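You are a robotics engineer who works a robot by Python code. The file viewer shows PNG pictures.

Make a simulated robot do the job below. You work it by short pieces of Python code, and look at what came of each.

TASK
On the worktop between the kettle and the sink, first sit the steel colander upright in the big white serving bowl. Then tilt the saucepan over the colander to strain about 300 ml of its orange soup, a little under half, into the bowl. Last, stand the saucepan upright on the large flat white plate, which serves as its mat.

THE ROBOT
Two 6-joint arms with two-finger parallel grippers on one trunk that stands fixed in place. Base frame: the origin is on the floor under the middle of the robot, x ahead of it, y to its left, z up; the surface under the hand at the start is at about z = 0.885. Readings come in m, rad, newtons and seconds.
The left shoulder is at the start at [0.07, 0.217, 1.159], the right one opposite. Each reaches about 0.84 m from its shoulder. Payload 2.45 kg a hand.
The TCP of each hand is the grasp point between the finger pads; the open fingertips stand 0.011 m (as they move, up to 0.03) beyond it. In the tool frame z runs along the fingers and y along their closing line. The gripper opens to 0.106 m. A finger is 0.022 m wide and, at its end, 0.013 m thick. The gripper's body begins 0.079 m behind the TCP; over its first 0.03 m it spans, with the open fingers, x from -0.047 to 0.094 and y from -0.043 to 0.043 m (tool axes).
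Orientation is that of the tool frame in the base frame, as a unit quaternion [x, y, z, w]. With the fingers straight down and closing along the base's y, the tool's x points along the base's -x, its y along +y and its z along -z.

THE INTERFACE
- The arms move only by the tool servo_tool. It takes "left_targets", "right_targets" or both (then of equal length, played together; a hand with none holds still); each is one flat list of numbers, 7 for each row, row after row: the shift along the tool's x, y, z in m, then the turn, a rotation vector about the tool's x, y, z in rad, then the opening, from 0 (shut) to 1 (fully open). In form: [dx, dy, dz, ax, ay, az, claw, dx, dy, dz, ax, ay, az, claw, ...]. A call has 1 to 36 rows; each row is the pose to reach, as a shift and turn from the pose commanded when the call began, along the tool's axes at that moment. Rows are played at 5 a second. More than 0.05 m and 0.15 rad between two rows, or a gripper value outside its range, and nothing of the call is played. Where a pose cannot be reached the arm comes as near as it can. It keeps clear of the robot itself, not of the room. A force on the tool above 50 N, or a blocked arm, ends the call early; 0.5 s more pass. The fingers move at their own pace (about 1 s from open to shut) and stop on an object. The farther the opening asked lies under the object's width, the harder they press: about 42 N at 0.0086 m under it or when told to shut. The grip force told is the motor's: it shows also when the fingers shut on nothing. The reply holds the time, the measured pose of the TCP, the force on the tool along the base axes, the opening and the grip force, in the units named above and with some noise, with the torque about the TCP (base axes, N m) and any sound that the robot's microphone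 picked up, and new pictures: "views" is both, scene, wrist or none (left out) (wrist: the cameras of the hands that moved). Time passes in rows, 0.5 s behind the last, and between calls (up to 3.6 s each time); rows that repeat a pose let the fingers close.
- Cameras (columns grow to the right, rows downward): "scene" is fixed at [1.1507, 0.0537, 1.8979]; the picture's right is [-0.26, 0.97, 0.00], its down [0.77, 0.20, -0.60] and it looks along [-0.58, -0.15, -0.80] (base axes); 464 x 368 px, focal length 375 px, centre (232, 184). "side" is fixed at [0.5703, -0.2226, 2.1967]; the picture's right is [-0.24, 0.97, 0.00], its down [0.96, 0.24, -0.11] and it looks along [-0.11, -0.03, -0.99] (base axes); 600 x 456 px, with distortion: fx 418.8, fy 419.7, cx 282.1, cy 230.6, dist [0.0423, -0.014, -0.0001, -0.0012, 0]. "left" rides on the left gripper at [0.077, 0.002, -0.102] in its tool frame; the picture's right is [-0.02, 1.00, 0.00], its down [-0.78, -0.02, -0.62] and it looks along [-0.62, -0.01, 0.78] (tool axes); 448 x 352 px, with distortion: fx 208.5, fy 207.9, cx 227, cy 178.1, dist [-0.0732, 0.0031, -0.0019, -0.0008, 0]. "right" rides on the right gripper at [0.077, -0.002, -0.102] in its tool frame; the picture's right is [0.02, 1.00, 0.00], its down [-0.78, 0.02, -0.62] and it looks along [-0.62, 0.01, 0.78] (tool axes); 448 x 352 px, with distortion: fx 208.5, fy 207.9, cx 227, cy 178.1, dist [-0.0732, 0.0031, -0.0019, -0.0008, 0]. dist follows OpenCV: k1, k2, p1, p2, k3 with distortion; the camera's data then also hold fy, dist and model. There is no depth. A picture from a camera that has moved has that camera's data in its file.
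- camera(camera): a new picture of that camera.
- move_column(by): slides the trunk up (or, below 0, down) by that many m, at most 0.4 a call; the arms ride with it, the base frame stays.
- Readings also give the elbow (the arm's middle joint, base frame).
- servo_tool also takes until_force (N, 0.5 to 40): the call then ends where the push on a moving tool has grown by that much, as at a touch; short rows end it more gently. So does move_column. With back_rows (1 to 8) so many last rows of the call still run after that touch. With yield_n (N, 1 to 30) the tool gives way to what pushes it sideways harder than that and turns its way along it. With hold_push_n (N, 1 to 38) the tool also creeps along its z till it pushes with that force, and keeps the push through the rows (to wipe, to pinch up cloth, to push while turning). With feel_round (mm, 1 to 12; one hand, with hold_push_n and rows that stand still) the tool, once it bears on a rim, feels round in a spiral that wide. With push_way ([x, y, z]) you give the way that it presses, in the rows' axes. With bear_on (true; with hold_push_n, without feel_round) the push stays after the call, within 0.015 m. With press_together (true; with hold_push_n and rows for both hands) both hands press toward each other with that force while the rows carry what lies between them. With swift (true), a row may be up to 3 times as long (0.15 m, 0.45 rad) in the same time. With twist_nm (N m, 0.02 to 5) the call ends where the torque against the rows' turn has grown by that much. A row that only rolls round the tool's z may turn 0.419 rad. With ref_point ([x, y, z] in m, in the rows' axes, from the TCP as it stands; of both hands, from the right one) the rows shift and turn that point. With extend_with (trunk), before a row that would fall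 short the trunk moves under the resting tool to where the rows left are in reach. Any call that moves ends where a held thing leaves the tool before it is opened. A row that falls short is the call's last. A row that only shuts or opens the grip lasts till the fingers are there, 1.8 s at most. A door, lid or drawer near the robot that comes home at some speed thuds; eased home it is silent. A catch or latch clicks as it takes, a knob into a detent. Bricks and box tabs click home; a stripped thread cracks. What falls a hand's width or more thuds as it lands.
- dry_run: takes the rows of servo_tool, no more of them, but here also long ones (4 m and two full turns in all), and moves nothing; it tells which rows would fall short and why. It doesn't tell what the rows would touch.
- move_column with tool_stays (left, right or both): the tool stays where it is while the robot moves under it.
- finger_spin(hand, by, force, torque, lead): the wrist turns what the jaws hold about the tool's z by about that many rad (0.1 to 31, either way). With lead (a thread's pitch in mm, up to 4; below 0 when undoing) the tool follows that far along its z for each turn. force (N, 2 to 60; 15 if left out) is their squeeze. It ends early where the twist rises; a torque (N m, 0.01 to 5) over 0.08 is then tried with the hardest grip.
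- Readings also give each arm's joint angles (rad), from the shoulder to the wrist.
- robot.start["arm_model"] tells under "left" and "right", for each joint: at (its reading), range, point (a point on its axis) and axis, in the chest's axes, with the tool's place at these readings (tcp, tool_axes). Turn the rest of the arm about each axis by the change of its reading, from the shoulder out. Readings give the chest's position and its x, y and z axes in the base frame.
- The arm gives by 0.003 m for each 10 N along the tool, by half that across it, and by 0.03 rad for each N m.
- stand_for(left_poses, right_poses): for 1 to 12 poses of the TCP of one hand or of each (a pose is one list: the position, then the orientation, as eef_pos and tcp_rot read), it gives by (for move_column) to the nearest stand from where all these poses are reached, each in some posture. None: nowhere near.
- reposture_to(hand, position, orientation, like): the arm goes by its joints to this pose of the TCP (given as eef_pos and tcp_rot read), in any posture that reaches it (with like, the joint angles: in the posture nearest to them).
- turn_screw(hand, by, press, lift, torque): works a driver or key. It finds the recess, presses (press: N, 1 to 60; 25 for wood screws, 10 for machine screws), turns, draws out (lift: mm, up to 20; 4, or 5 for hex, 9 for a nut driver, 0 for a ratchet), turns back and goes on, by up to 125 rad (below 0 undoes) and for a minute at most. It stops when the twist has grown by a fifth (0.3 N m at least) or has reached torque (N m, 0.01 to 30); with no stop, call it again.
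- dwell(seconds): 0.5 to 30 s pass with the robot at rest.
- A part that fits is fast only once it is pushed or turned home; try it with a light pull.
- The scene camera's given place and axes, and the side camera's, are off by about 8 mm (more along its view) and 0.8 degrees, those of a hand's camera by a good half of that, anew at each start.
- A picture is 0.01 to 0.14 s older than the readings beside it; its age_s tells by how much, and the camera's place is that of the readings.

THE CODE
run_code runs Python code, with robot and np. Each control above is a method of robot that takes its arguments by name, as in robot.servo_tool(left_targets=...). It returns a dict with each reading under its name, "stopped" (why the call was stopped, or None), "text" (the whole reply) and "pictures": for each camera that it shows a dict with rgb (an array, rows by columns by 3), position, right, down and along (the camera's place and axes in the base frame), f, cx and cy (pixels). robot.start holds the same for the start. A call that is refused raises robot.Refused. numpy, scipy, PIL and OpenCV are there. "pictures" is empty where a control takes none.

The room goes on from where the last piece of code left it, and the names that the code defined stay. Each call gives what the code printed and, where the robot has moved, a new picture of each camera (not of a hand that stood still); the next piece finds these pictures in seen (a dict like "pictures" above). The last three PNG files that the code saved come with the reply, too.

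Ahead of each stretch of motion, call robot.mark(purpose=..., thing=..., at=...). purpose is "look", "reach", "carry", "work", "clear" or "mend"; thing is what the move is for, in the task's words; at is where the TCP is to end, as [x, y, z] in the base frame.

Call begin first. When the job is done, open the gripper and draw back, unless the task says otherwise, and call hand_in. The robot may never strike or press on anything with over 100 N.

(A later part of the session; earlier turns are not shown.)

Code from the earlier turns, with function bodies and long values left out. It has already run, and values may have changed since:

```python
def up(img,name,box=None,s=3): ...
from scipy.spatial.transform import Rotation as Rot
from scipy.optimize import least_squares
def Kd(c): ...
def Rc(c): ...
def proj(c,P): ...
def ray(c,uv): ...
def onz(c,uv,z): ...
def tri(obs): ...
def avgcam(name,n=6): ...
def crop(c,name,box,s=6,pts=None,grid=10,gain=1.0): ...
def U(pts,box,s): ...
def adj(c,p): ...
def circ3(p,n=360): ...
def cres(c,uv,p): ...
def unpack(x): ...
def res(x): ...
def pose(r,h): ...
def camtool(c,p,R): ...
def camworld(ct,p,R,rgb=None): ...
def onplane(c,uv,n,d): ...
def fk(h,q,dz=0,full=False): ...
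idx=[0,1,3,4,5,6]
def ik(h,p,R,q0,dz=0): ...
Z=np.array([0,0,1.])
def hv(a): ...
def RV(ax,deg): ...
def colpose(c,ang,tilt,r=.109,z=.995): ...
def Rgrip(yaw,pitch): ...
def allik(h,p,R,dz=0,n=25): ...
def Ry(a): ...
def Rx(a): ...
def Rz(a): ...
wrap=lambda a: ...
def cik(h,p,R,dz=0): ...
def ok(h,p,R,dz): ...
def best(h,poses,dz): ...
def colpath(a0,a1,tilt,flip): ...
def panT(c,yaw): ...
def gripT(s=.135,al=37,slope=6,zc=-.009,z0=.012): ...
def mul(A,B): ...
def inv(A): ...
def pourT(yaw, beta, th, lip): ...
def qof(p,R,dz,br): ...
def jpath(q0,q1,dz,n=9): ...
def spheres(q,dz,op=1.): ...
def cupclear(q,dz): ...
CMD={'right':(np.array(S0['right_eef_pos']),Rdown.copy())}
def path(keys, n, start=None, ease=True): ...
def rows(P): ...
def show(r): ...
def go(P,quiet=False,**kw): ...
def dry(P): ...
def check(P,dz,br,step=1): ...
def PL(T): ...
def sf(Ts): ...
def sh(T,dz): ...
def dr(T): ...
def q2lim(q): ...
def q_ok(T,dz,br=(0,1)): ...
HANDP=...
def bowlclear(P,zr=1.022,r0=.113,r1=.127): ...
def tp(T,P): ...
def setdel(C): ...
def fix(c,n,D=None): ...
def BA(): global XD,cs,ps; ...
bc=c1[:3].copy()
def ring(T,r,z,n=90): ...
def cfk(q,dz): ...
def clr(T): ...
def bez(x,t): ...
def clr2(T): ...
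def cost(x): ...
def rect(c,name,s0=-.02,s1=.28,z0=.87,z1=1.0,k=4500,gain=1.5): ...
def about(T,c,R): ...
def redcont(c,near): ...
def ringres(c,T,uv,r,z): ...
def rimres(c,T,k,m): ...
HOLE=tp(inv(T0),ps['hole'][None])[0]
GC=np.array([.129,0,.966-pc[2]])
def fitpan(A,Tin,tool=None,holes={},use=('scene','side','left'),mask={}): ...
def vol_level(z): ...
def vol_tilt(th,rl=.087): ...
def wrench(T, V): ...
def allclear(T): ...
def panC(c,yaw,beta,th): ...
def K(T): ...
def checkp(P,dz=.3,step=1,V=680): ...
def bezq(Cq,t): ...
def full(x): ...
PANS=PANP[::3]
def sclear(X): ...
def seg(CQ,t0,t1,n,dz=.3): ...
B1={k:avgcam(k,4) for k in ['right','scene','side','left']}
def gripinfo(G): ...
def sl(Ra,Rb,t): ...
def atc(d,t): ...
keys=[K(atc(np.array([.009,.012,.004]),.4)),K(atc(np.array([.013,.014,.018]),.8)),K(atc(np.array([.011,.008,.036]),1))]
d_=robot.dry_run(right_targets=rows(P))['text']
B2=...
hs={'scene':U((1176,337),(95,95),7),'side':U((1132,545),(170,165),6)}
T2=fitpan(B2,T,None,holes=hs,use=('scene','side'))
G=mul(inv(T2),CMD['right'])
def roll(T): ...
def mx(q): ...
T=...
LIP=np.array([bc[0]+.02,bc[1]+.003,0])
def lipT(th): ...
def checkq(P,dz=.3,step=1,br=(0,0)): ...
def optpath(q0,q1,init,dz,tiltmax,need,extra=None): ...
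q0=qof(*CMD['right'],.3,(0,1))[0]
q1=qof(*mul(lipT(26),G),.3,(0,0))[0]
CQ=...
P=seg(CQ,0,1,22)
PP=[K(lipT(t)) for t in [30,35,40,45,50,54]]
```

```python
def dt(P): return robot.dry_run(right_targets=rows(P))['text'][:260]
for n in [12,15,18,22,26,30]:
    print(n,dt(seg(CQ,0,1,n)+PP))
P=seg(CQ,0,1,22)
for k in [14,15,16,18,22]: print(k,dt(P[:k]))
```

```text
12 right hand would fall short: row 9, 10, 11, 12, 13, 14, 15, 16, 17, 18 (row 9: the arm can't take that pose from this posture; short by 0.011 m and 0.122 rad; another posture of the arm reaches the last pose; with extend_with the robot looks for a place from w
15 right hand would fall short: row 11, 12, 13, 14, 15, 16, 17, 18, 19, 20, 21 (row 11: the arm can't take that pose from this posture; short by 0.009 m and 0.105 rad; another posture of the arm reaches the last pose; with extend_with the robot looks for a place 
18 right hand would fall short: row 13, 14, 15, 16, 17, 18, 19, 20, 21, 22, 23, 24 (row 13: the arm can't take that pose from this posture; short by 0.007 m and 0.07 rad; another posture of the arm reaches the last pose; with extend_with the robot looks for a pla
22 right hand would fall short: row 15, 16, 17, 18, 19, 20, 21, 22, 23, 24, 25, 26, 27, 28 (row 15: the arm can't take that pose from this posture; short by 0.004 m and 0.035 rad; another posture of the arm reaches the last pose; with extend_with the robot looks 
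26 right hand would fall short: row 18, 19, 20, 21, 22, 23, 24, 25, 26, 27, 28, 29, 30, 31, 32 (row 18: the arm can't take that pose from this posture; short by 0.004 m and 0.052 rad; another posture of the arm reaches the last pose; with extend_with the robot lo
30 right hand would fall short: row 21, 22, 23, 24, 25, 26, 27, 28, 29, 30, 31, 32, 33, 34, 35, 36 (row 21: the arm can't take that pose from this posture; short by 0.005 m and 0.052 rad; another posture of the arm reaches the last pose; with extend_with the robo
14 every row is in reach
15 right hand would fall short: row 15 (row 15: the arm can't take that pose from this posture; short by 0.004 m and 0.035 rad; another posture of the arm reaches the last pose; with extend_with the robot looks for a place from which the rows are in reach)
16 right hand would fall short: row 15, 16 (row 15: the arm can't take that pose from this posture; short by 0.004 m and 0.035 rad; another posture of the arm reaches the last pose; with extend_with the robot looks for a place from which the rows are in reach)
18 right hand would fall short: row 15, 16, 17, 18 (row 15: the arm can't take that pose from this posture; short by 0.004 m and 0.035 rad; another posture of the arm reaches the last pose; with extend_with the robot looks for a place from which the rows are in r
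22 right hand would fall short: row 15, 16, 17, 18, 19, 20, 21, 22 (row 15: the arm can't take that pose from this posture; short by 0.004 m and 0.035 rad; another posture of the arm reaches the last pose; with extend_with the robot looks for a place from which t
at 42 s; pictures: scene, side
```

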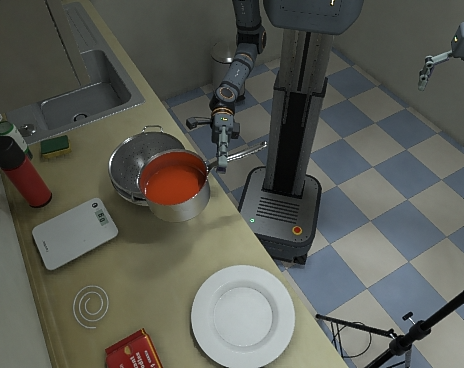

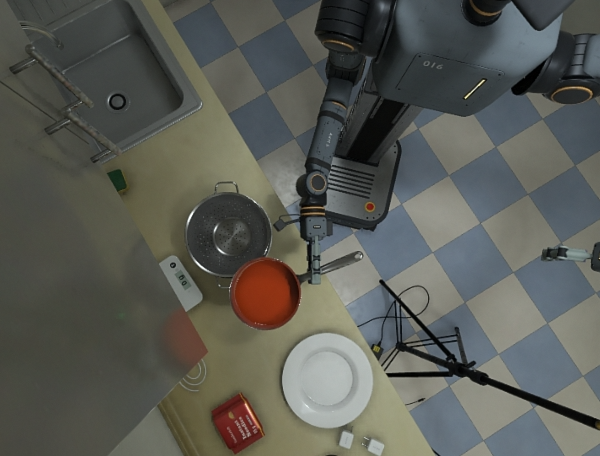

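```python
def jl(qa,qb,n): return [(*cfk(qa+(qb-qa)*t,.3),0.) for t in np.arange(1,n+1)/n]
qm=bezq(CQ,.5); P1=seg(CQ,0,.5,10)
qq=qm.copy(); qq[3]=2.47; print('elbow',dt(P1+jl(qm,qq,10)))
qq=q1.copy(); qq[5]=.26; print('elbow2',dt(P1+jl(qm,qq,10)))
qq=qm.copy(); qq[5]=-.3; print('wrist',dt(P1+jl(qm,qq,10)))
qq=q0.copy(); qq[5]=-.3; print('wrist0',dt(jl(q0,qq,10)))
qq=qm.copy(); qq[5]=-.6; print('wrist fast',dt(P1+jl(qm,qq,6)))
```

```text
elbow every row is in reach
elbow2 every row is in reach
wrist right hand would fall short: row 15, 16, 17, 18, 19, 20 (row 15: the arm can't take that pose from this posture; short by 0.011 m and 0.052 rad; another posture of the arm reaches the last pose; with extend_with the robot looks for a place from which the rows 
wrist0 every row is in reach
wrist fast right hand would fall short: row 12, 13, 14, 15, 16 (row 12: the arm can't take that pose from this posture; short by 0.009 m and 0.035 rad; another posture of the arm reaches the last pose; with extend_with the robot looks for a place from which the rows are
at 42 s; pictures: scene, side
```

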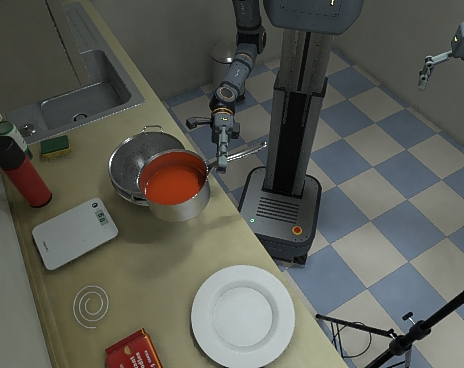

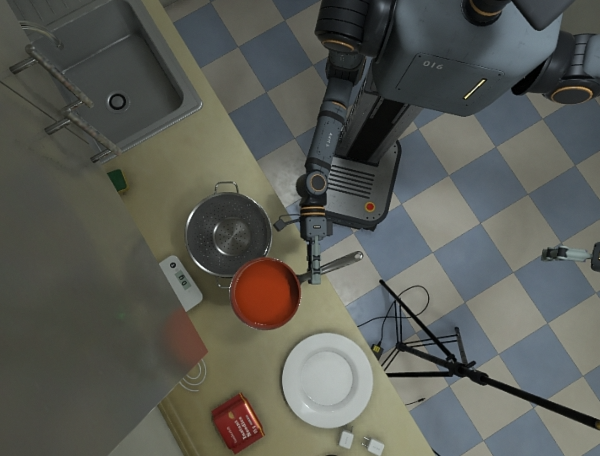

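```python
def segd(CQ,t0,t1,n,dl,dz=.3):
    out=[]
    for t in (1-np.cos(np.pi*np.arange(1,n+1)/n))/2:
        q=bezq(CQ,t0+(t1-t0)*t); p,R=cfk(q,dz); w=p-.217*R[:,2]
        ax=(Ry(-q[0])@Rx(-q[1])@Ry(-q[3])@Rz(-q[4])@Ry(-q[5]))[:,0]
        D=Rot.from_rotvec(ax*dl*np.exp(-(q[5]/.2)**2)).as_matrix(); out.append((*about((p,R),w,D),0.))
    return out
def short(P): return robot.dry_run(right_targets=rows(P)).get('right hand would fall short','ok')[:28]
for dl in np.arange(-.04,.041,.005): print(round(dl,3),short(segd(CQ,0,1,22,dl)+PP),'|',short(segd(CQ,0,1,17,dl)+PP))
```

```text
-0.04 row 17, 18, 19, 20, 21, 22,  | row 12, 13, 14, 15, 16, 17, 
-0.035 row 17, 18, 19, 20, 21, 22,  | row 12, 13, 14, 15, 16, 17, 
-0.03 row 17, 18, 19, 20, 21, 22,  | row 12, 13, 14, 15, 16, 17, 
-0.025 row 16, 17, 18, 19, 20, 21,  | row 12, 13, 14, 15, 16, 17, 
-0.02 row 16, 17, 18, 19, 20, 21,  | row 12, 13, 14, 15, 16, 17, 
-0.015 row 16, 17, 18, 19, 20, 21,  | row 12, 13, 14, 15, 16, 17, 
-0.01 row 16, 17, 18, 19, 20, 21,  | row 12, 13, 14, 15, 16, 17, 
-0.005 row 16, 17, 18, 19, 20, 21,  | row 12, 13, 14, 15, 16, 17, 
-0.0 row 15, 16, 17, 18, 19, 20,  | row 12, 13, 14, 15, 16, 17, 
0.005 row 15, 16, 17, 18, 19, 20,  | row 12, 13, 14, 15, 16, 17, 
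0.01 row 16 (row 16: the arm can' | row 12, 13, 14, 15, 16, 17, 
0.015 ok | ok
0.02 ok | ok
0.025 ok | ok
0.03 ok | ok
0.035 ok | row 12 (row 12: the arm can'
0.04 ok | row 12, 13 (row 12: the arm
at 42 s; pictures: scene, side
```

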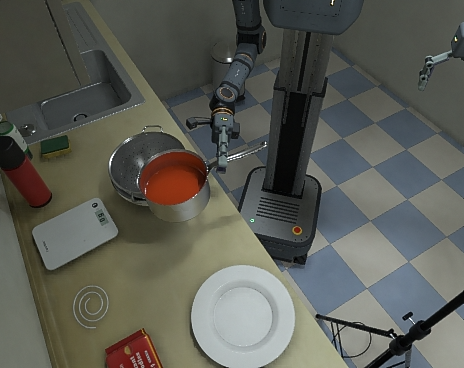

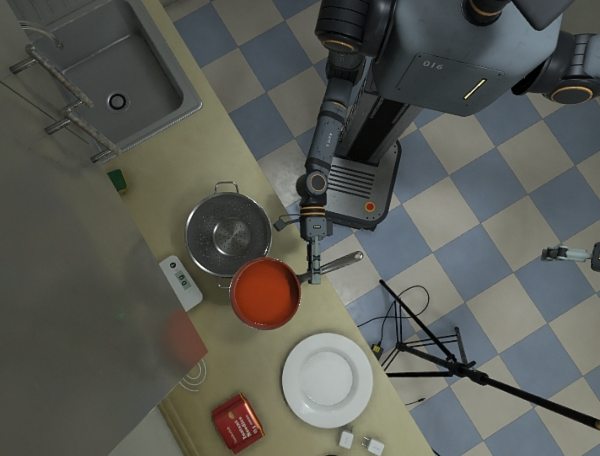

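```python
def lipT(th):
    z=np.interp(th,[10,25,34,47,54],[1.135,1.113,1.101,1.086,1.079]); yaw=np.interp(th,[10,25,34,47,54],[129,122,115.3,104.5,98.5])
    return pourT(yaw,171,th,LIP+z*Z)
q1=qof(*mul(lipT(27),G),.3,(0,0))[0]
CQ=optpath(q0,q1,[[-.45,0.1,2.05,-1.9,.1,.3],[-.55,.35,2.15,-1.9,-.15,.5],[-.7,.55,2.3,-1.6,-.28,.4]],.3,lambda t:np.interp(t,[0,.5,1],[7,14,27.5]),lambda t:np.interp(t,[0,.7,1],[.034,.03,.01]))
for t in np.linspace(0,1,11): print(bezq(CQ,t)[idx].round(2))
PP=[K(lipT(t)) for t in [30,35,40,45,50,54]]
checkq(seg(CQ,0,1,20),step=2); checkq(PP)
for dl in np.arange(-.04,.041,.01): print(round(dl,3),short(segd(CQ,0,1,22,dl)+PP),'|',short(segd(CQ,0,1,18,dl)+PP))
```

```text
[-0.32 -0.12  1.97 -2.07  0.33  0.22]
[-0.4   0.1   2.03 -1.73  0.33  0.12]
[-0.48  0.27  2.1  -1.54  0.27  0.11]
[-0.56  0.42  2.17 -1.46  0.17  0.16]
[-0.64  0.54  2.23 -1.43  0.06  0.24]
[-0.71  0.63  2.29 -1.42 -0.06  0.31]
[-0.77  0.7   2.34 -1.4  -0.15  0.35]
[-0.82  0.73  2.39 -1.34 -0.23  0.33]
[-0.85  0.73  2.42 -1.22 -0.27  0.25]
[-0.85  0.68  2.44 -1.04 -0.27  0.08]
[-0.83  0.56  2.45 -0.8  -0.24 -0.17]
[ 0.614 -0.247  1.153] tilt 5.1 roll 1.4 (array([-0.34, -0.06,  1.99,  1.17, -0.34, -2.96]), np.float64(0.1)) [0.034 0.112]
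[ 0.6   -0.255  1.156] tilt 6.5 roll 3.0 (array([-0.4 ,  0.09,  2.03,  1.4 , -0.33, -3.02]), np.float64(0.25)) [0.034 0.109]
[ 0.578 -0.272  1.159] tilt 8.6 roll 3.5 (array([-0.49,  0.28,  2.11,  1.61, -0.26, -3.03]), np.float64(0.41)) [0.033 0.112]
[ 0.551 -0.291  1.16 ] tilt 11.2 roll 2.7 (array([-0.6 ,  0.47,  2.2 ,  1.7 , -0.12, -2.95]), np.float64(0.31)) [0.032 0.12 ]
[ 0.525 -0.304  1.165] tilt 14.0 roll 2.9 (array([-0.71,  0.63,  2.29, -1.42, -0.06,  0.31]), np.float64(0.22)) [0.037 0.133]
[ 0.504 -0.31   1.169] tilt 17.3 roll 3.9 (array([-0.8 ,  0.72,  2.37, -1.37, -0.2 ,  0.35]), np.float64(0.14)) [0.043 0.146]
[ 0.489 -0.315  1.164] tilt 20.8 roll 3.9 (array([-0.85,  0.73,  2.42, -1.23, -0.27,  0.26]), np.float64(0.1)) [0.039 0.152]
[ 0.48  -0.317  1.155] tilt 23.9 roll 3.3 (array([-0.85,  0.67,  2.44, -1.03, -0.27,  0.07]), np.float64(0.07)) [0.03  0.151]
[ 0.479 -0.315  1.15 ] tilt 26.2 roll 3.6 (array([-0.84,  0.6 ,  2.45, -0.86, -0.25, -0.1 ]), np.float64(0.07)) [0.025 0.15 ]
[ 0.48  -0.314  1.15 ] tilt 27.0 roll 4.1 (array([-0.83,  0.56,  2.45, -0.8 , -0.24, -0.17]), np.float64(0.07)) [0.024 0.15 ]
[ 0.483 -0.315  1.15 ] tilt 30.0 roll 4.5 (array([-0.79,  0.49,  2.46, -0.53, -0.27, -0.43]), np.float64(0.05)) [0.023 0.152]
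[ 0.489 -0.317  1.15 ] tilt 35.0 roll 5.1 (array([-0.71,  0.38,  2.48, -0.27, -0.35, -0.66]), np.float64(0.04)) [0.022 0.155]
[ 0.495 -0.321  1.151] tilt 40.0 roll 5.8 (array([-0.64,  0.27,  2.48, -0.16, -0.44, -0.75]), np.float64(0.03)) [0.021 0.159]
[ 0.501 -0.325  1.151] tilt 45.0 roll 6.4 (array([-0.56,  0.21,  2.48, -0.16, -0.53, -0.72]), np.float64(0.03)) [0.02  0.161]
[ 0.505 -0.33   1.15 ] tilt 50.0 roll 6.9 (array([-0.49,  0.17,  2.47, -0.19, -0.61, -0.62]), np.float64(0.04)) [0.02  0.164]
[ 0.509 -0.335  1.15 ] tilt 54.0 roll 7.3 (array([-0.44,  0.17,  2.46, -0.23, -0.67, -0.52]), np.float64(0.05)) [0.02  0.166]
-0.04 row 10, 11, 12, 13, 14, 15,  | row 8, 9, 10, 11, 12, 13, 14
-0.03 row 10, 11, 12, 13, 14, 15,  | row 8, 9, 10, 11, 12, 13, 14
-0.02 row 10, 11, 12, 13, 14, 15,  | row 9, 10, 11, 12, 13, 14, 1
-0.01 row 11, 12 (row 11: the arm  | row 9, 10, 11, 12 (row 9: th
0.0 ok | ok
0.01 ok | ok
0.02 row 10, 11, 12, 13, 14, 15,  | row 9, 10, 11, 12, 13, 14, 1
0.03 row 10, 11, 12, 13, 14, 15,  | row 9, 10, 11, 12, 13, 14, 1
0.04 row 10, 11, 12, 13, 14, 15,  | row 9, 10, 11, 12, 13, 14, 1
at 42 s; pictures: scene, side
```

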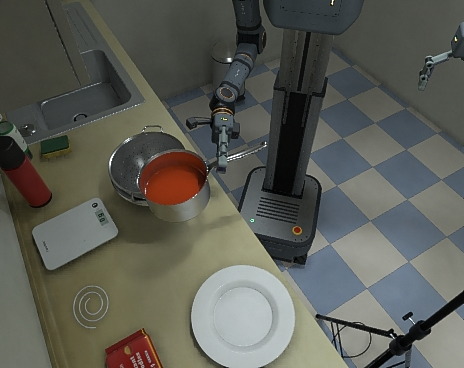

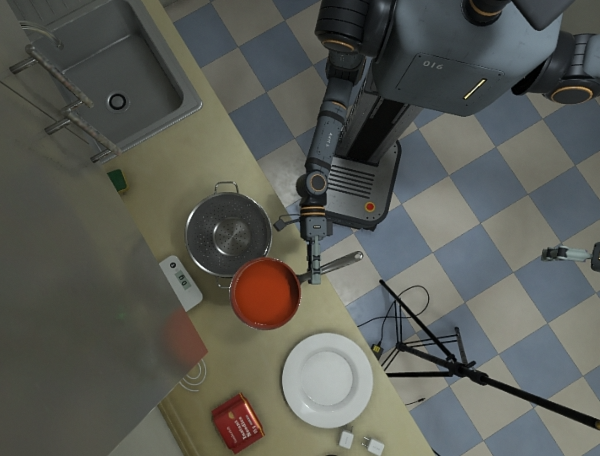

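```python
oks=[dl for dl in np.arange(-.016,.025,.004) if short(segd(CQ,0,.66,14,dl))=='ok']; print(np.round(oks,3))
dl=float(np.median(oks))
robot.mark(purpose='carry',thing='saucepan',at=K(lipT(27))[0].tolist())
r=go(segd(CQ,0,.66,14,dl)); print(bezq(CQ,.66))
B3={k:avgcam(k,3) for k in ['right','scene','side']}
tool=pose(r,'right'); T=fitpan(B3,mul(tool,inv(G)),None,use=('scene','side')); print('expected',mul(tool,inv(G))[0])
```

```text
[-0.008 -0.004  0.     0.004  0.008  0.012  0.016]
t: 45.6
right_eef_pos: [0.4216, -0.2115, 1.2004]
right_tcp_rot: [0.581, -0.448, 0.39, -0.557]
right_ft_force: [-0.3, 0.6, -12.9]
right_torque: [1.03, 0.9, 0.04]
right_width: 0.0163
right_grip_force: 42.2
right_joint angles: [-0.826, 0.775, 0.0, 2.382, -1.381, -0.248, 0.38]
right_elbow: [-0.0679, -0.4259, 1.2939]
right joints allow a turn about the tool's z of: [2.618, -3.316]
trunk travel left (down, up): [-0.932, 0.008]
chest position: [0.0046, -0.0014, 1.4583]
[-0.8038  0.7205  0.      2.3706 -1.3674 -0.2008  0.3459]
centre [ 0.5016 -0.314   1.172 ] tilt 18.1 toward -64 handle [-0.5879  0.7495  0.3044] rms 0.48 [0.0927 0.7434 0.0002]
expected [ 0.5039 -0.3126  1.1702]
at 46 s; pictures: scene, right, side
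```

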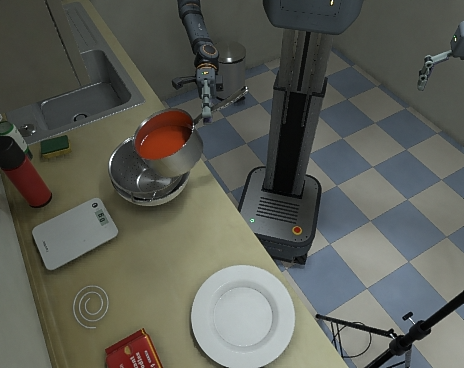

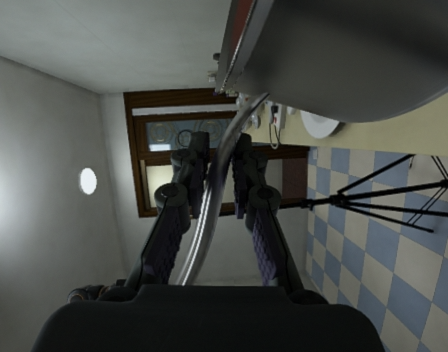

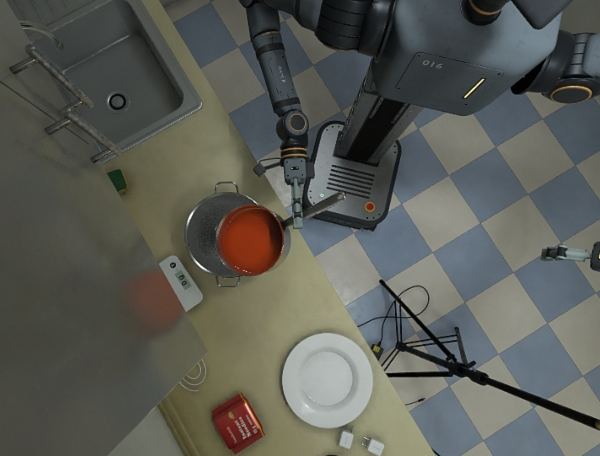

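```python
robot.mark(purpose='work',thing='saucepan',at=K(lipT(46))[0].tolist())
P=path([(*cfk(bezq(CQ,.83),.3),0.),K(lipT(27)),K(lipT(30))],8); print(short(P+PP[1:]))
r=go(P)
r=robot.dwell(seconds=2); show(r); W0=r
def look(tag=''):
    B={k:avgcam(k,3) for k in ['right','scene','side']}
    E=mul(CMD['right'],inv(G)); T=fitpan(B,E,None,use=('scene','side')); print('expected',E[0],'%.1f'%np.degrees(np.arccos(E[1][2,2])))
    Rg=ring(T,.088,0,360); print('lip',Rg[Rg[:,2].argmin()],'rel',Rg[Rg[:,2].argmin()][:2]-bc[:2],'clear',allclear(T))
    c=fix(B['scene'],'scene'); crop(c,'a.png',(95,65,250,215),7,gain=1.3,pts=[proj(c,ring(T,.0903,0,40))])
    c=fix(B['side'],'side'); crop(c,'b.png',(170,165,350,300),6,gain=1.3,pts=[proj(c,ring(T,.0903,0,40))])
    im=np.hstack([B2['right']['rgb'][:300,130:420],B['right']['rgb'][:300,130:420]]); up(np.clip(im*1.5,0,255).astype(np.uint8),'c.png',s=2)
    return B,T
B4,T4=look()
```

```text
ok
t: 48.1
right_eef_pos: [0.4212, -0.2128, 1.2089]
right_tcp_rot: [-0.507, 0.554, -0.356, 0.556]
right_ft_force: [-0.3, -0.2, -12.9]
right_torque: [1.07, 0.65, -0.01]
right_width: 0.016
right_grip_force: 42.2
right_joint angles: [-0.806, 0.536, 0.0, 2.47, -0.661, -0.279, -0.276]
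right_elbow: [-0.0945, -0.3715, 1.2589]
right joints allow a turn about the tool's z of: [3.316, -2.793]
trunk travel left (down, up): [-0.932, 0.008]
chest position: [0.0042, -0.0012, 1.4583]
t: 50.2
right_eef_pos: [0.4209, -0.2123, 1.209]
right_tcp_rot: [-0.507, 0.557, -0.351, 0.556]
right_ft_force: [0.0, 0.1, -12.5]
right_mean force: [0.2, 0.12, -12.57]
right_torque: [1.04, 0.65, 0.04]
right_width: 0.0154
right_grip_force: 41.9
right_joint angles: [-0.806, 0.541, 0.0, 2.473, -0.644, -0.286, -0.283]
right_elbow: [-0.0962, -0.3694, 1.2633]
trunk travel left (down, up): [-0.932, 0.008]
chest position: [0.0042, -0.0011, 1.4583]
centre [ 0.4825 -0.3195  1.1552] tilt 30.1 toward -68 handle [-0.4294  0.7532  0.4982] rms 0.38 [0.8345 0.8639 0.    ]
expected [ 0.4831 -0.3147  1.1503] 30.0
lip [ 0.5105 -0.3903  1.111 ] rel [ 0.0222 -0.0006] clear (np.float64(0.028679668074620655), np.float64(0.15902350744062868))
at 51 s; pictures: scene, right, side, a.png, b.png, c.png
```

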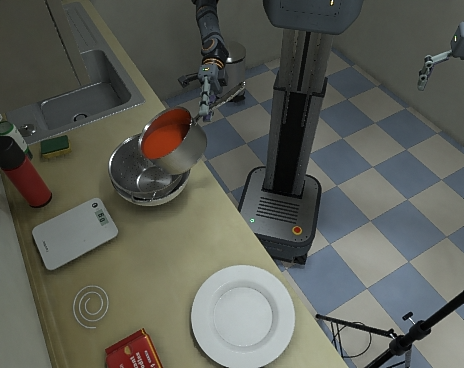

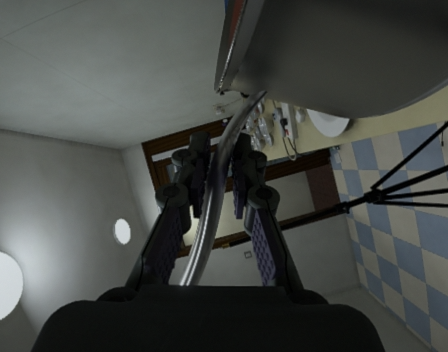

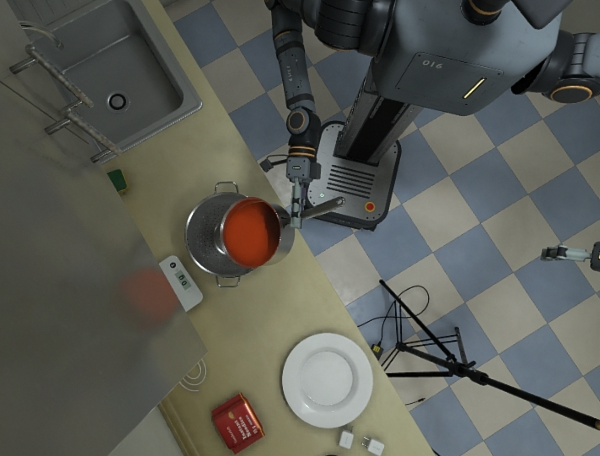

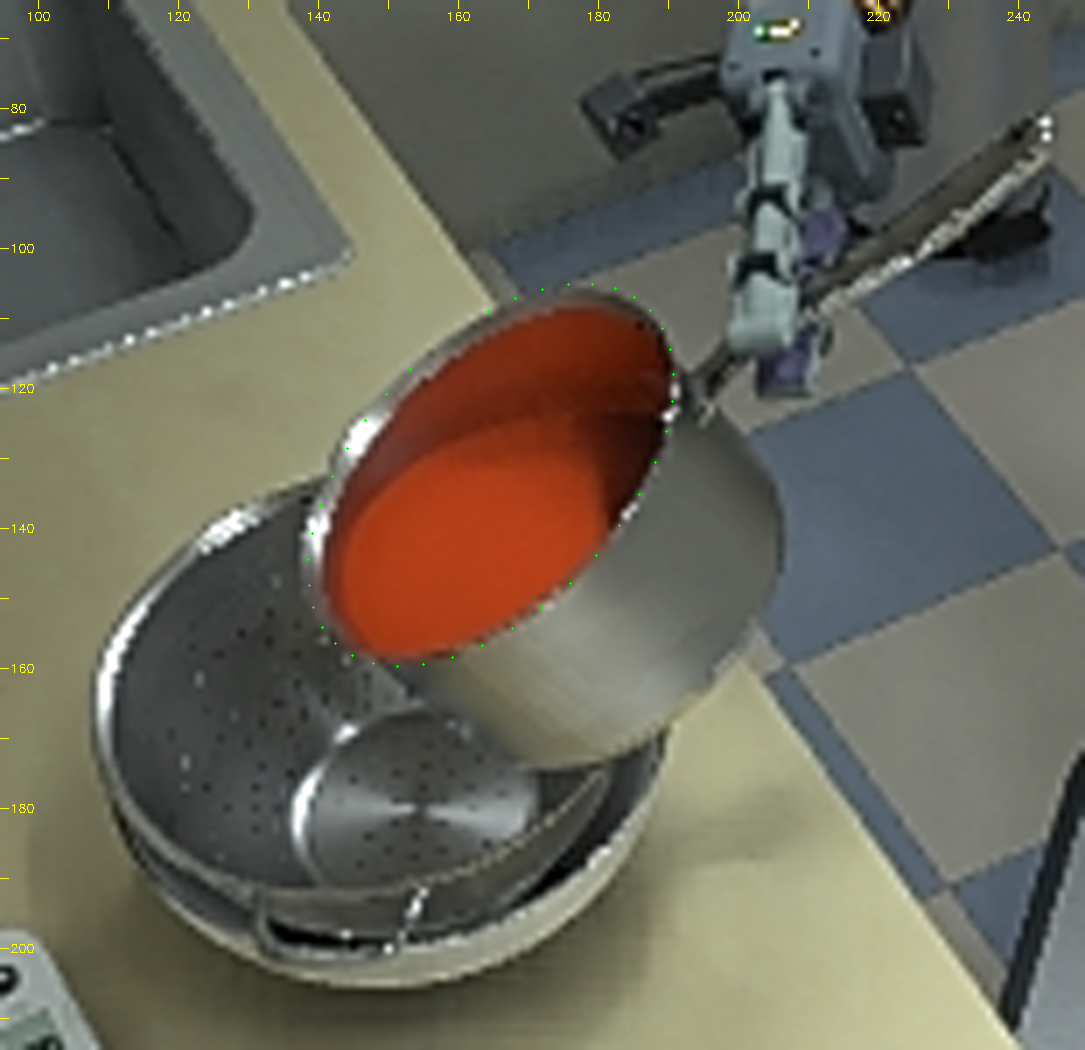

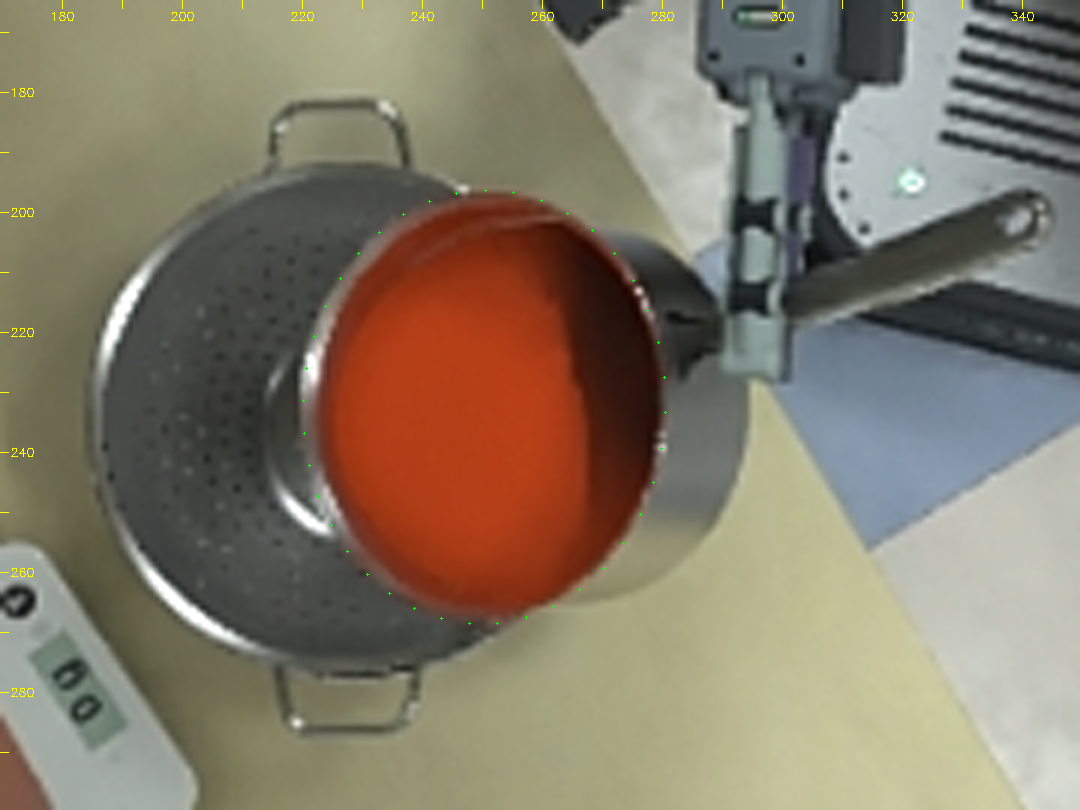

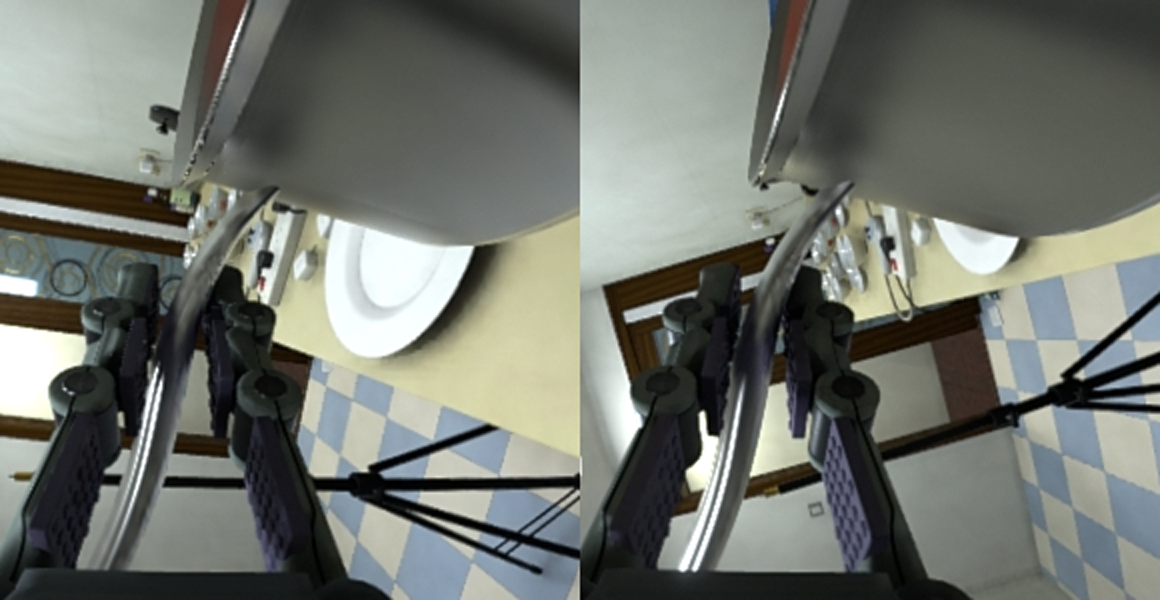

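```python
def tilt(a,b,n): return [K(lipT(a+(b-a)*t)) for t in (1-np.cos(np.pi*np.arange(1,n+1)/n))/2]
r=go(tilt(30,43,14),views='scene'); pic=r['pictures']
r=robot.dwell(seconds=1.5); show(r); W1=r
B5,T5=look()
crop(fix(pic['scene'],'scene'),'c.png',(95,65,250,215),5,gain=1.3)
```

```text
t: 54.6
right_eef_pos: [0.4586, -0.2276, 1.233]
right_tcp_rot: [-0.401, 0.649, -0.328, 0.558]
right_ft_force: [-0.5, 0.7, -12.6]
right_torque: [0.95, 0.39, 0.01]
right_width: 0.014
right_grip_force: 41.6
right_joint angles: [-0.609, 0.244, 0.0, 2.491, -0.18, -0.487, -0.709]
right_elbow: [-0.0742, -0.2882, 1.2052]
right joints allow a turn about the tool's z of: [3.665, -2.269]
trunk travel left (down, up): [-0.932, 0.008]
chest position: [0.0035, -0.0007, 1.4586]
t: 56.2
right_eef_pos: [0.4585, -0.2276, 1.233]
right_tcp_rot: [-0.4, 0.65, -0.328, 0.557]
right_ft_force: [0.2, -0.2, -12.9]
right_mean force: [0.22, 0.13, -12.42]
right_torque: [0.99, 0.35, -0.01]
right_width: 0.014
right_grip_force: 41.6
right_joint angles: [-0.609, 0.244, 0.0, 2.491, -0.18, -0.489, -0.709]
right_elbow: [-0.0742, -0.2882, 1.2052]
trunk travel left (down, up): [-0.932, 0.008]
chest position: [0.0035, -0.0007, 1.4586]
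centre [ 0.4985 -0.3346  1.1597] tilt 38.4 toward -78 handle [-0.2704  0.7392  0.6168] rms 0.88 [ 1.3228  1.2548 -0.0004]
expected [ 0.4984 -0.3231  1.1506] 43.0
lip [ 0.5134 -0.4019  1.1051] rel [ 0.0251 -0.0123] clear (np.float64(0.033659736713211034), np.float64(0.168619625434841))
at 58 s; pictures: scene, right, side, a.png, b.png, c.png
```

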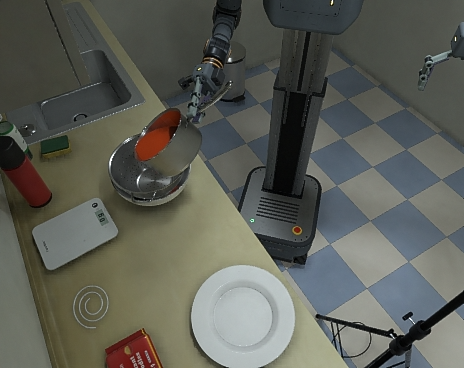

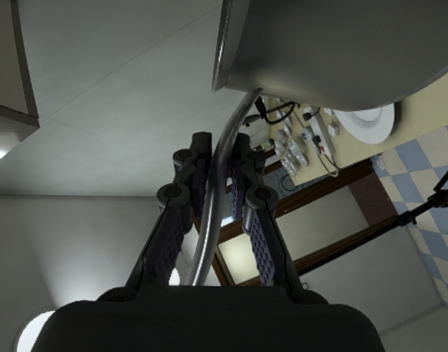

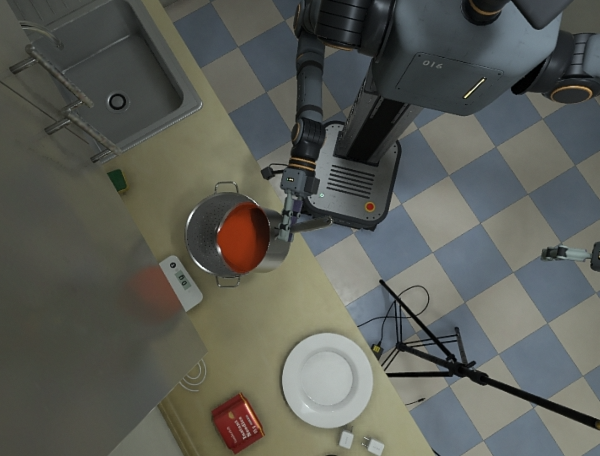

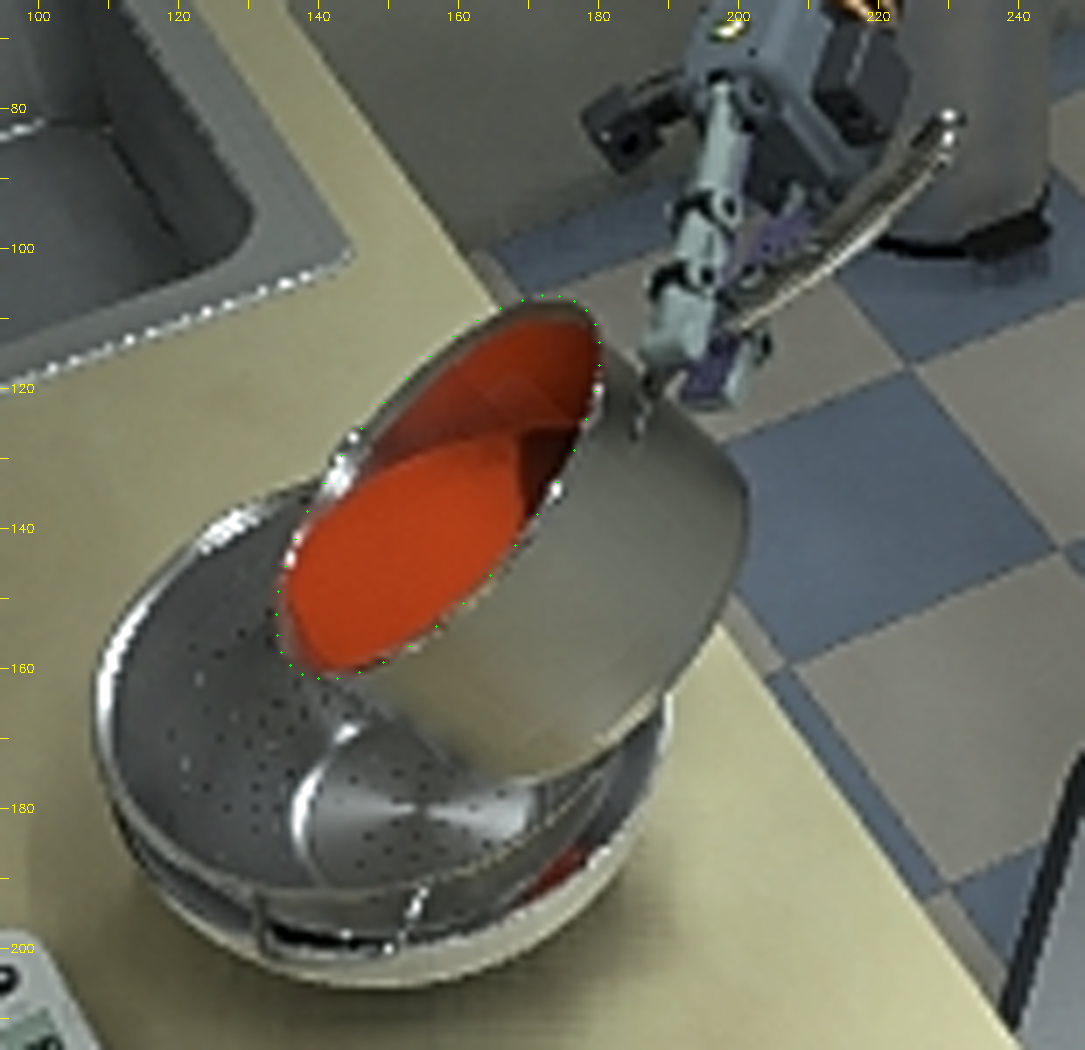

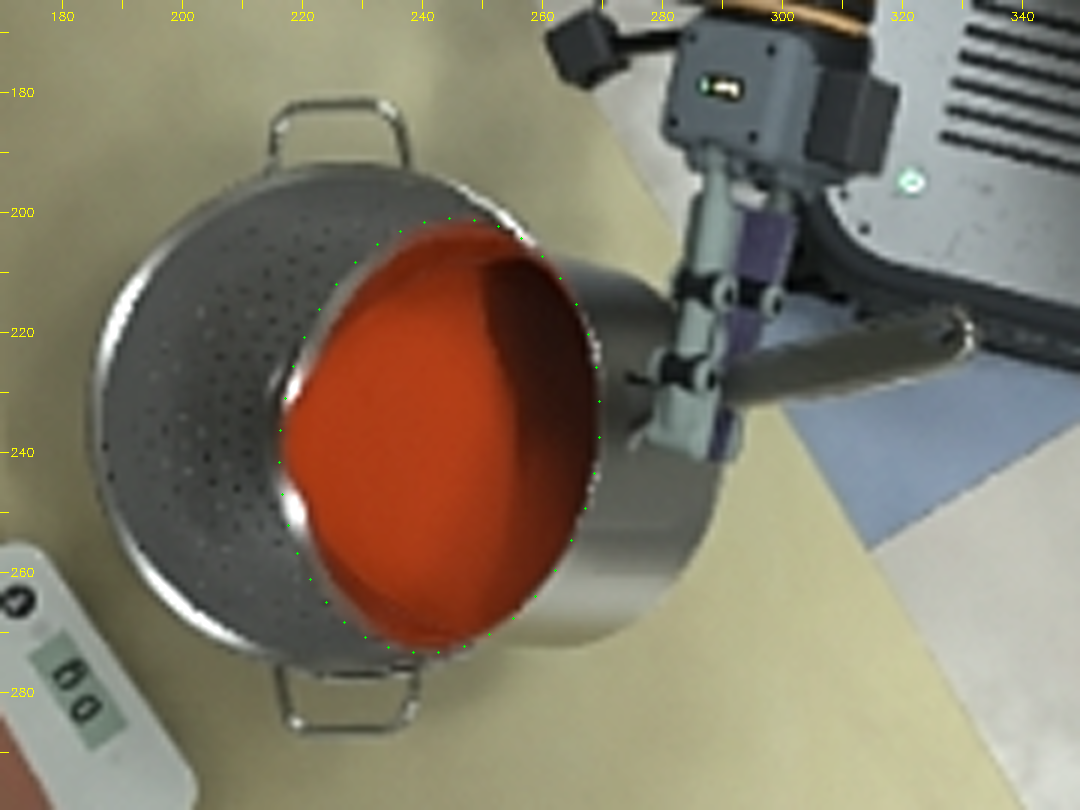

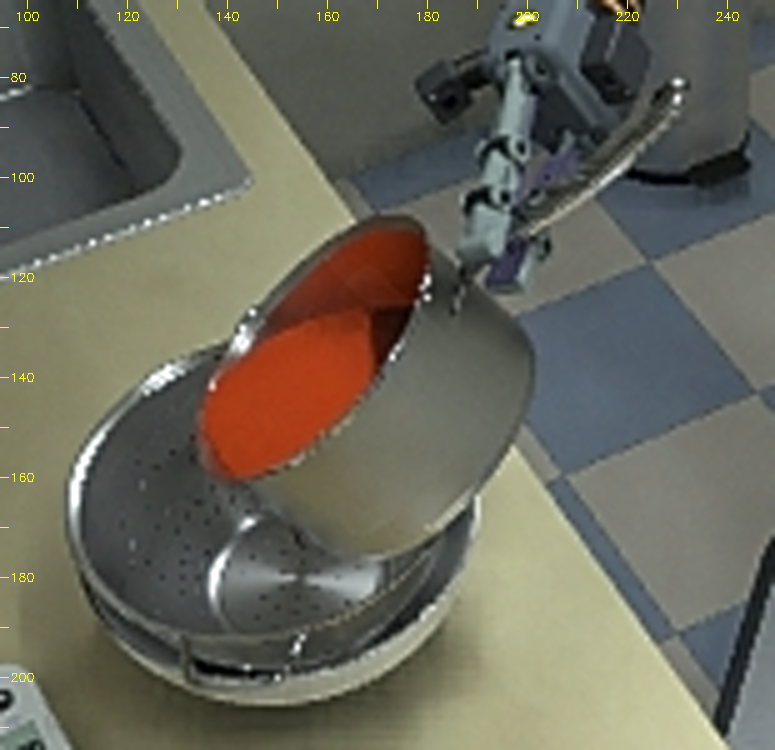

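```python
GCt=tp(inv(G),GC[None])[0]; Gd=G
T5=fitpan(B5,T5,CMD['right'],use=('scene','side')); G=mul(inv(T5),CMD['right']); gripinfo(G); print('roll',roll(T5))
print('red patch on bowl floor at',onz(fix(B5['scene'],'scene'),[[174,189]],.897)[0,:2]-bc[:2])
def lipT(th):
    z=np.interp(th,[10,25,34,47,54,64],[1.135,1.113,1.101,1.086,1.079,1.07]); yaw=np.interp(th,[10,25,34,47,54,64],[127,119,112,103,97.5,89])
    return pourT(yaw,172,th,LIP+z*Z+[0,.006,0])
PP=[K(lipT(t)) for t in [40,44,48,52,56,60,63]]; checkq(PP); print(short(PP))
```

```text
centre [ 0.4984 -0.3347  1.1595] tilt 38.2 toward -78 handle [-0.2628  0.7437  0.6147] rms 0.89 [ 0.0997 -2.5465  0.4464]
  slip deg [ -5.2 -10.4 -22.1]
handle dir in tool [-0.9276 -0.1456 -0.3441] alpha 69.6 crosses x=0 at [ 0.     -0.0059  0.0018] s 0.137 pan normal in tool [ 0.1621 -0.9866 -0.0195]
roll 3.771177288559347
red patch on bowl floor at [0.0029 0.0689]
[ 0.497 -0.314  1.151] tilt 40.0 roll 5.1 (array([-0.61, -0.07,  2.46,  0.12, -0.44, -1.22]), np.float64(0.05)) [0.019 0.154]
[ 0.5   -0.318  1.151] tilt 44.0 roll 5.5 (array([-0.55, -0.08,  2.47,  0.03, -0.5 , -1.07]), np.float64(0.05)) [0.018 0.156]
[ 0.504 -0.322  1.15 ] tilt 48.0 roll 5.9 (array([-0.5 , -0.07,  2.46, -0.06, -0.56, -0.91]), np.float64(0.05)) [0.017 0.159]
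[ 0.507 -0.327  1.15 ] tilt 52.0 roll 6.3 (array([-0.45, -0.06,  2.46, -0.14, -0.62, -0.76]), np.float64(0.06)) [0.017 0.162]
[ 0.51  -0.332  1.15 ] tilt 56.0 roll 6.6 (array([-0.4 , -0.03,  2.45, -0.21, -0.67, -0.6 ]), np.float64(0.06)) [0.018 0.164]
[ 0.513 -0.337  1.15 ] tilt 60.0 roll 6.9 (array([-0.35,  0.  ,  2.44, -0.28, -0.73, -0.44]), np.float64(0.07)) [0.019 0.166]
[ 0.514 -0.341  1.149] tilt 63.0 roll 7.1 (array([-0.32,  0.04,  2.43, -0.32, -0.77, -0.32]), np.float64(0.08)) [0.019 0.168]
ok
at 62 s; pictures: scene, side
```

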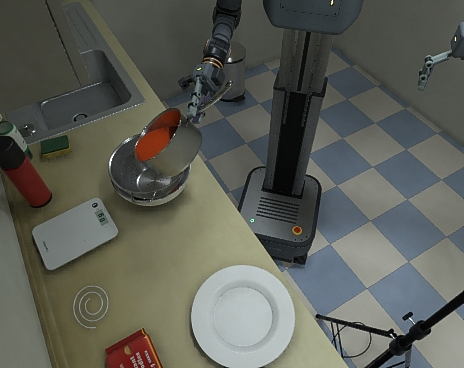

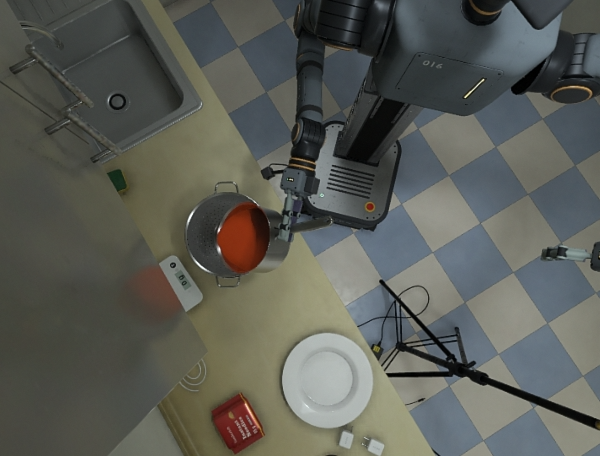

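```python
def lipT(th):
    z=np.interp(th,[10,25,34,47,54,64],[1.135,1.113,1.101,1.086,1.079,1.07]); yaw=np.interp(th,[10,25,34,47,54,64],[127,119,112,103,97.5,89])
    return pourT(yaw,172,th,LIP+z*Z+[0,-.005,0])
P=path([K(lipT(46)),K(lipT(50))],12)
r=go(P,views='scene'); pic=r['pictures']
r=robot.dwell(seconds=1.5); show(r); W2=r
B6,T6=look()
crop(fix(pic['scene'],'scene'),'c.png',(95,65,250,215),5,gain=1.3)
```

```text
t: 68.4
right_eef_pos: [0.4801, -0.24, 1.246]
right_tcp_rot: [-0.296, 0.706, -0.293, 0.573]
right_ft_force: [0.2, 0.8, -11.3]
right_torque: [0.76, 0.26, 0.03]
right_width: 0.0115
right_grip_force: 41.7
right_joint angles: [-0.494, 0.113, 0.0, 2.473, -0.197, -0.599, -0.585]
right_elbow: [-0.0448, -0.2483, 1.1854]
right joints allow a turn about the tool's z of: [3.491, -2.443]
trunk travel left (down, up): [-0.932, 0.008]
chest position: [0.0035, -0.0005, 1.4586]
t: 70.1
right_eef_pos: [0.4802, -0.24, 1.2458]
right_tcp_rot: [-0.295, 0.706, -0.293, 0.573]
right_ft_force: [0.8, 0.1, -10.8]
right_mean force: [-0.11, -0.23, -11.29]
right_torque: [0.77, 0.31, -0.02]
right_width: 0.0115
right_grip_force: 41.5
right_joint angles: [-0.494, 0.113, 0.0, 2.473, -0.197, -0.597, -0.585]
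right_elbow: [-0.0448, -0.2483, 1.1854]
trunk travel left (down, up): [-0.932, 0.008]
chest position: [0.0036, -0.0005, 1.4586]
centre [ 0.5097 -0.3448  1.1619] tilt 43.4 toward -83 handle [-0.1741  0.7081  0.6843] rms 1.12 [ 1.3647  1.2318 -0.0001]
expected [ 0.5057 -0.3352  1.1504] 50.0
lip [ 0.5175 -0.4083  1.1015] rel [ 0.0292 -0.0186] clear (np.float64(0.03513951907510817), np.float64(0.16812979217214868))
at 72 s; pictures: scene, right, side, a.png, b.png, c.png
```

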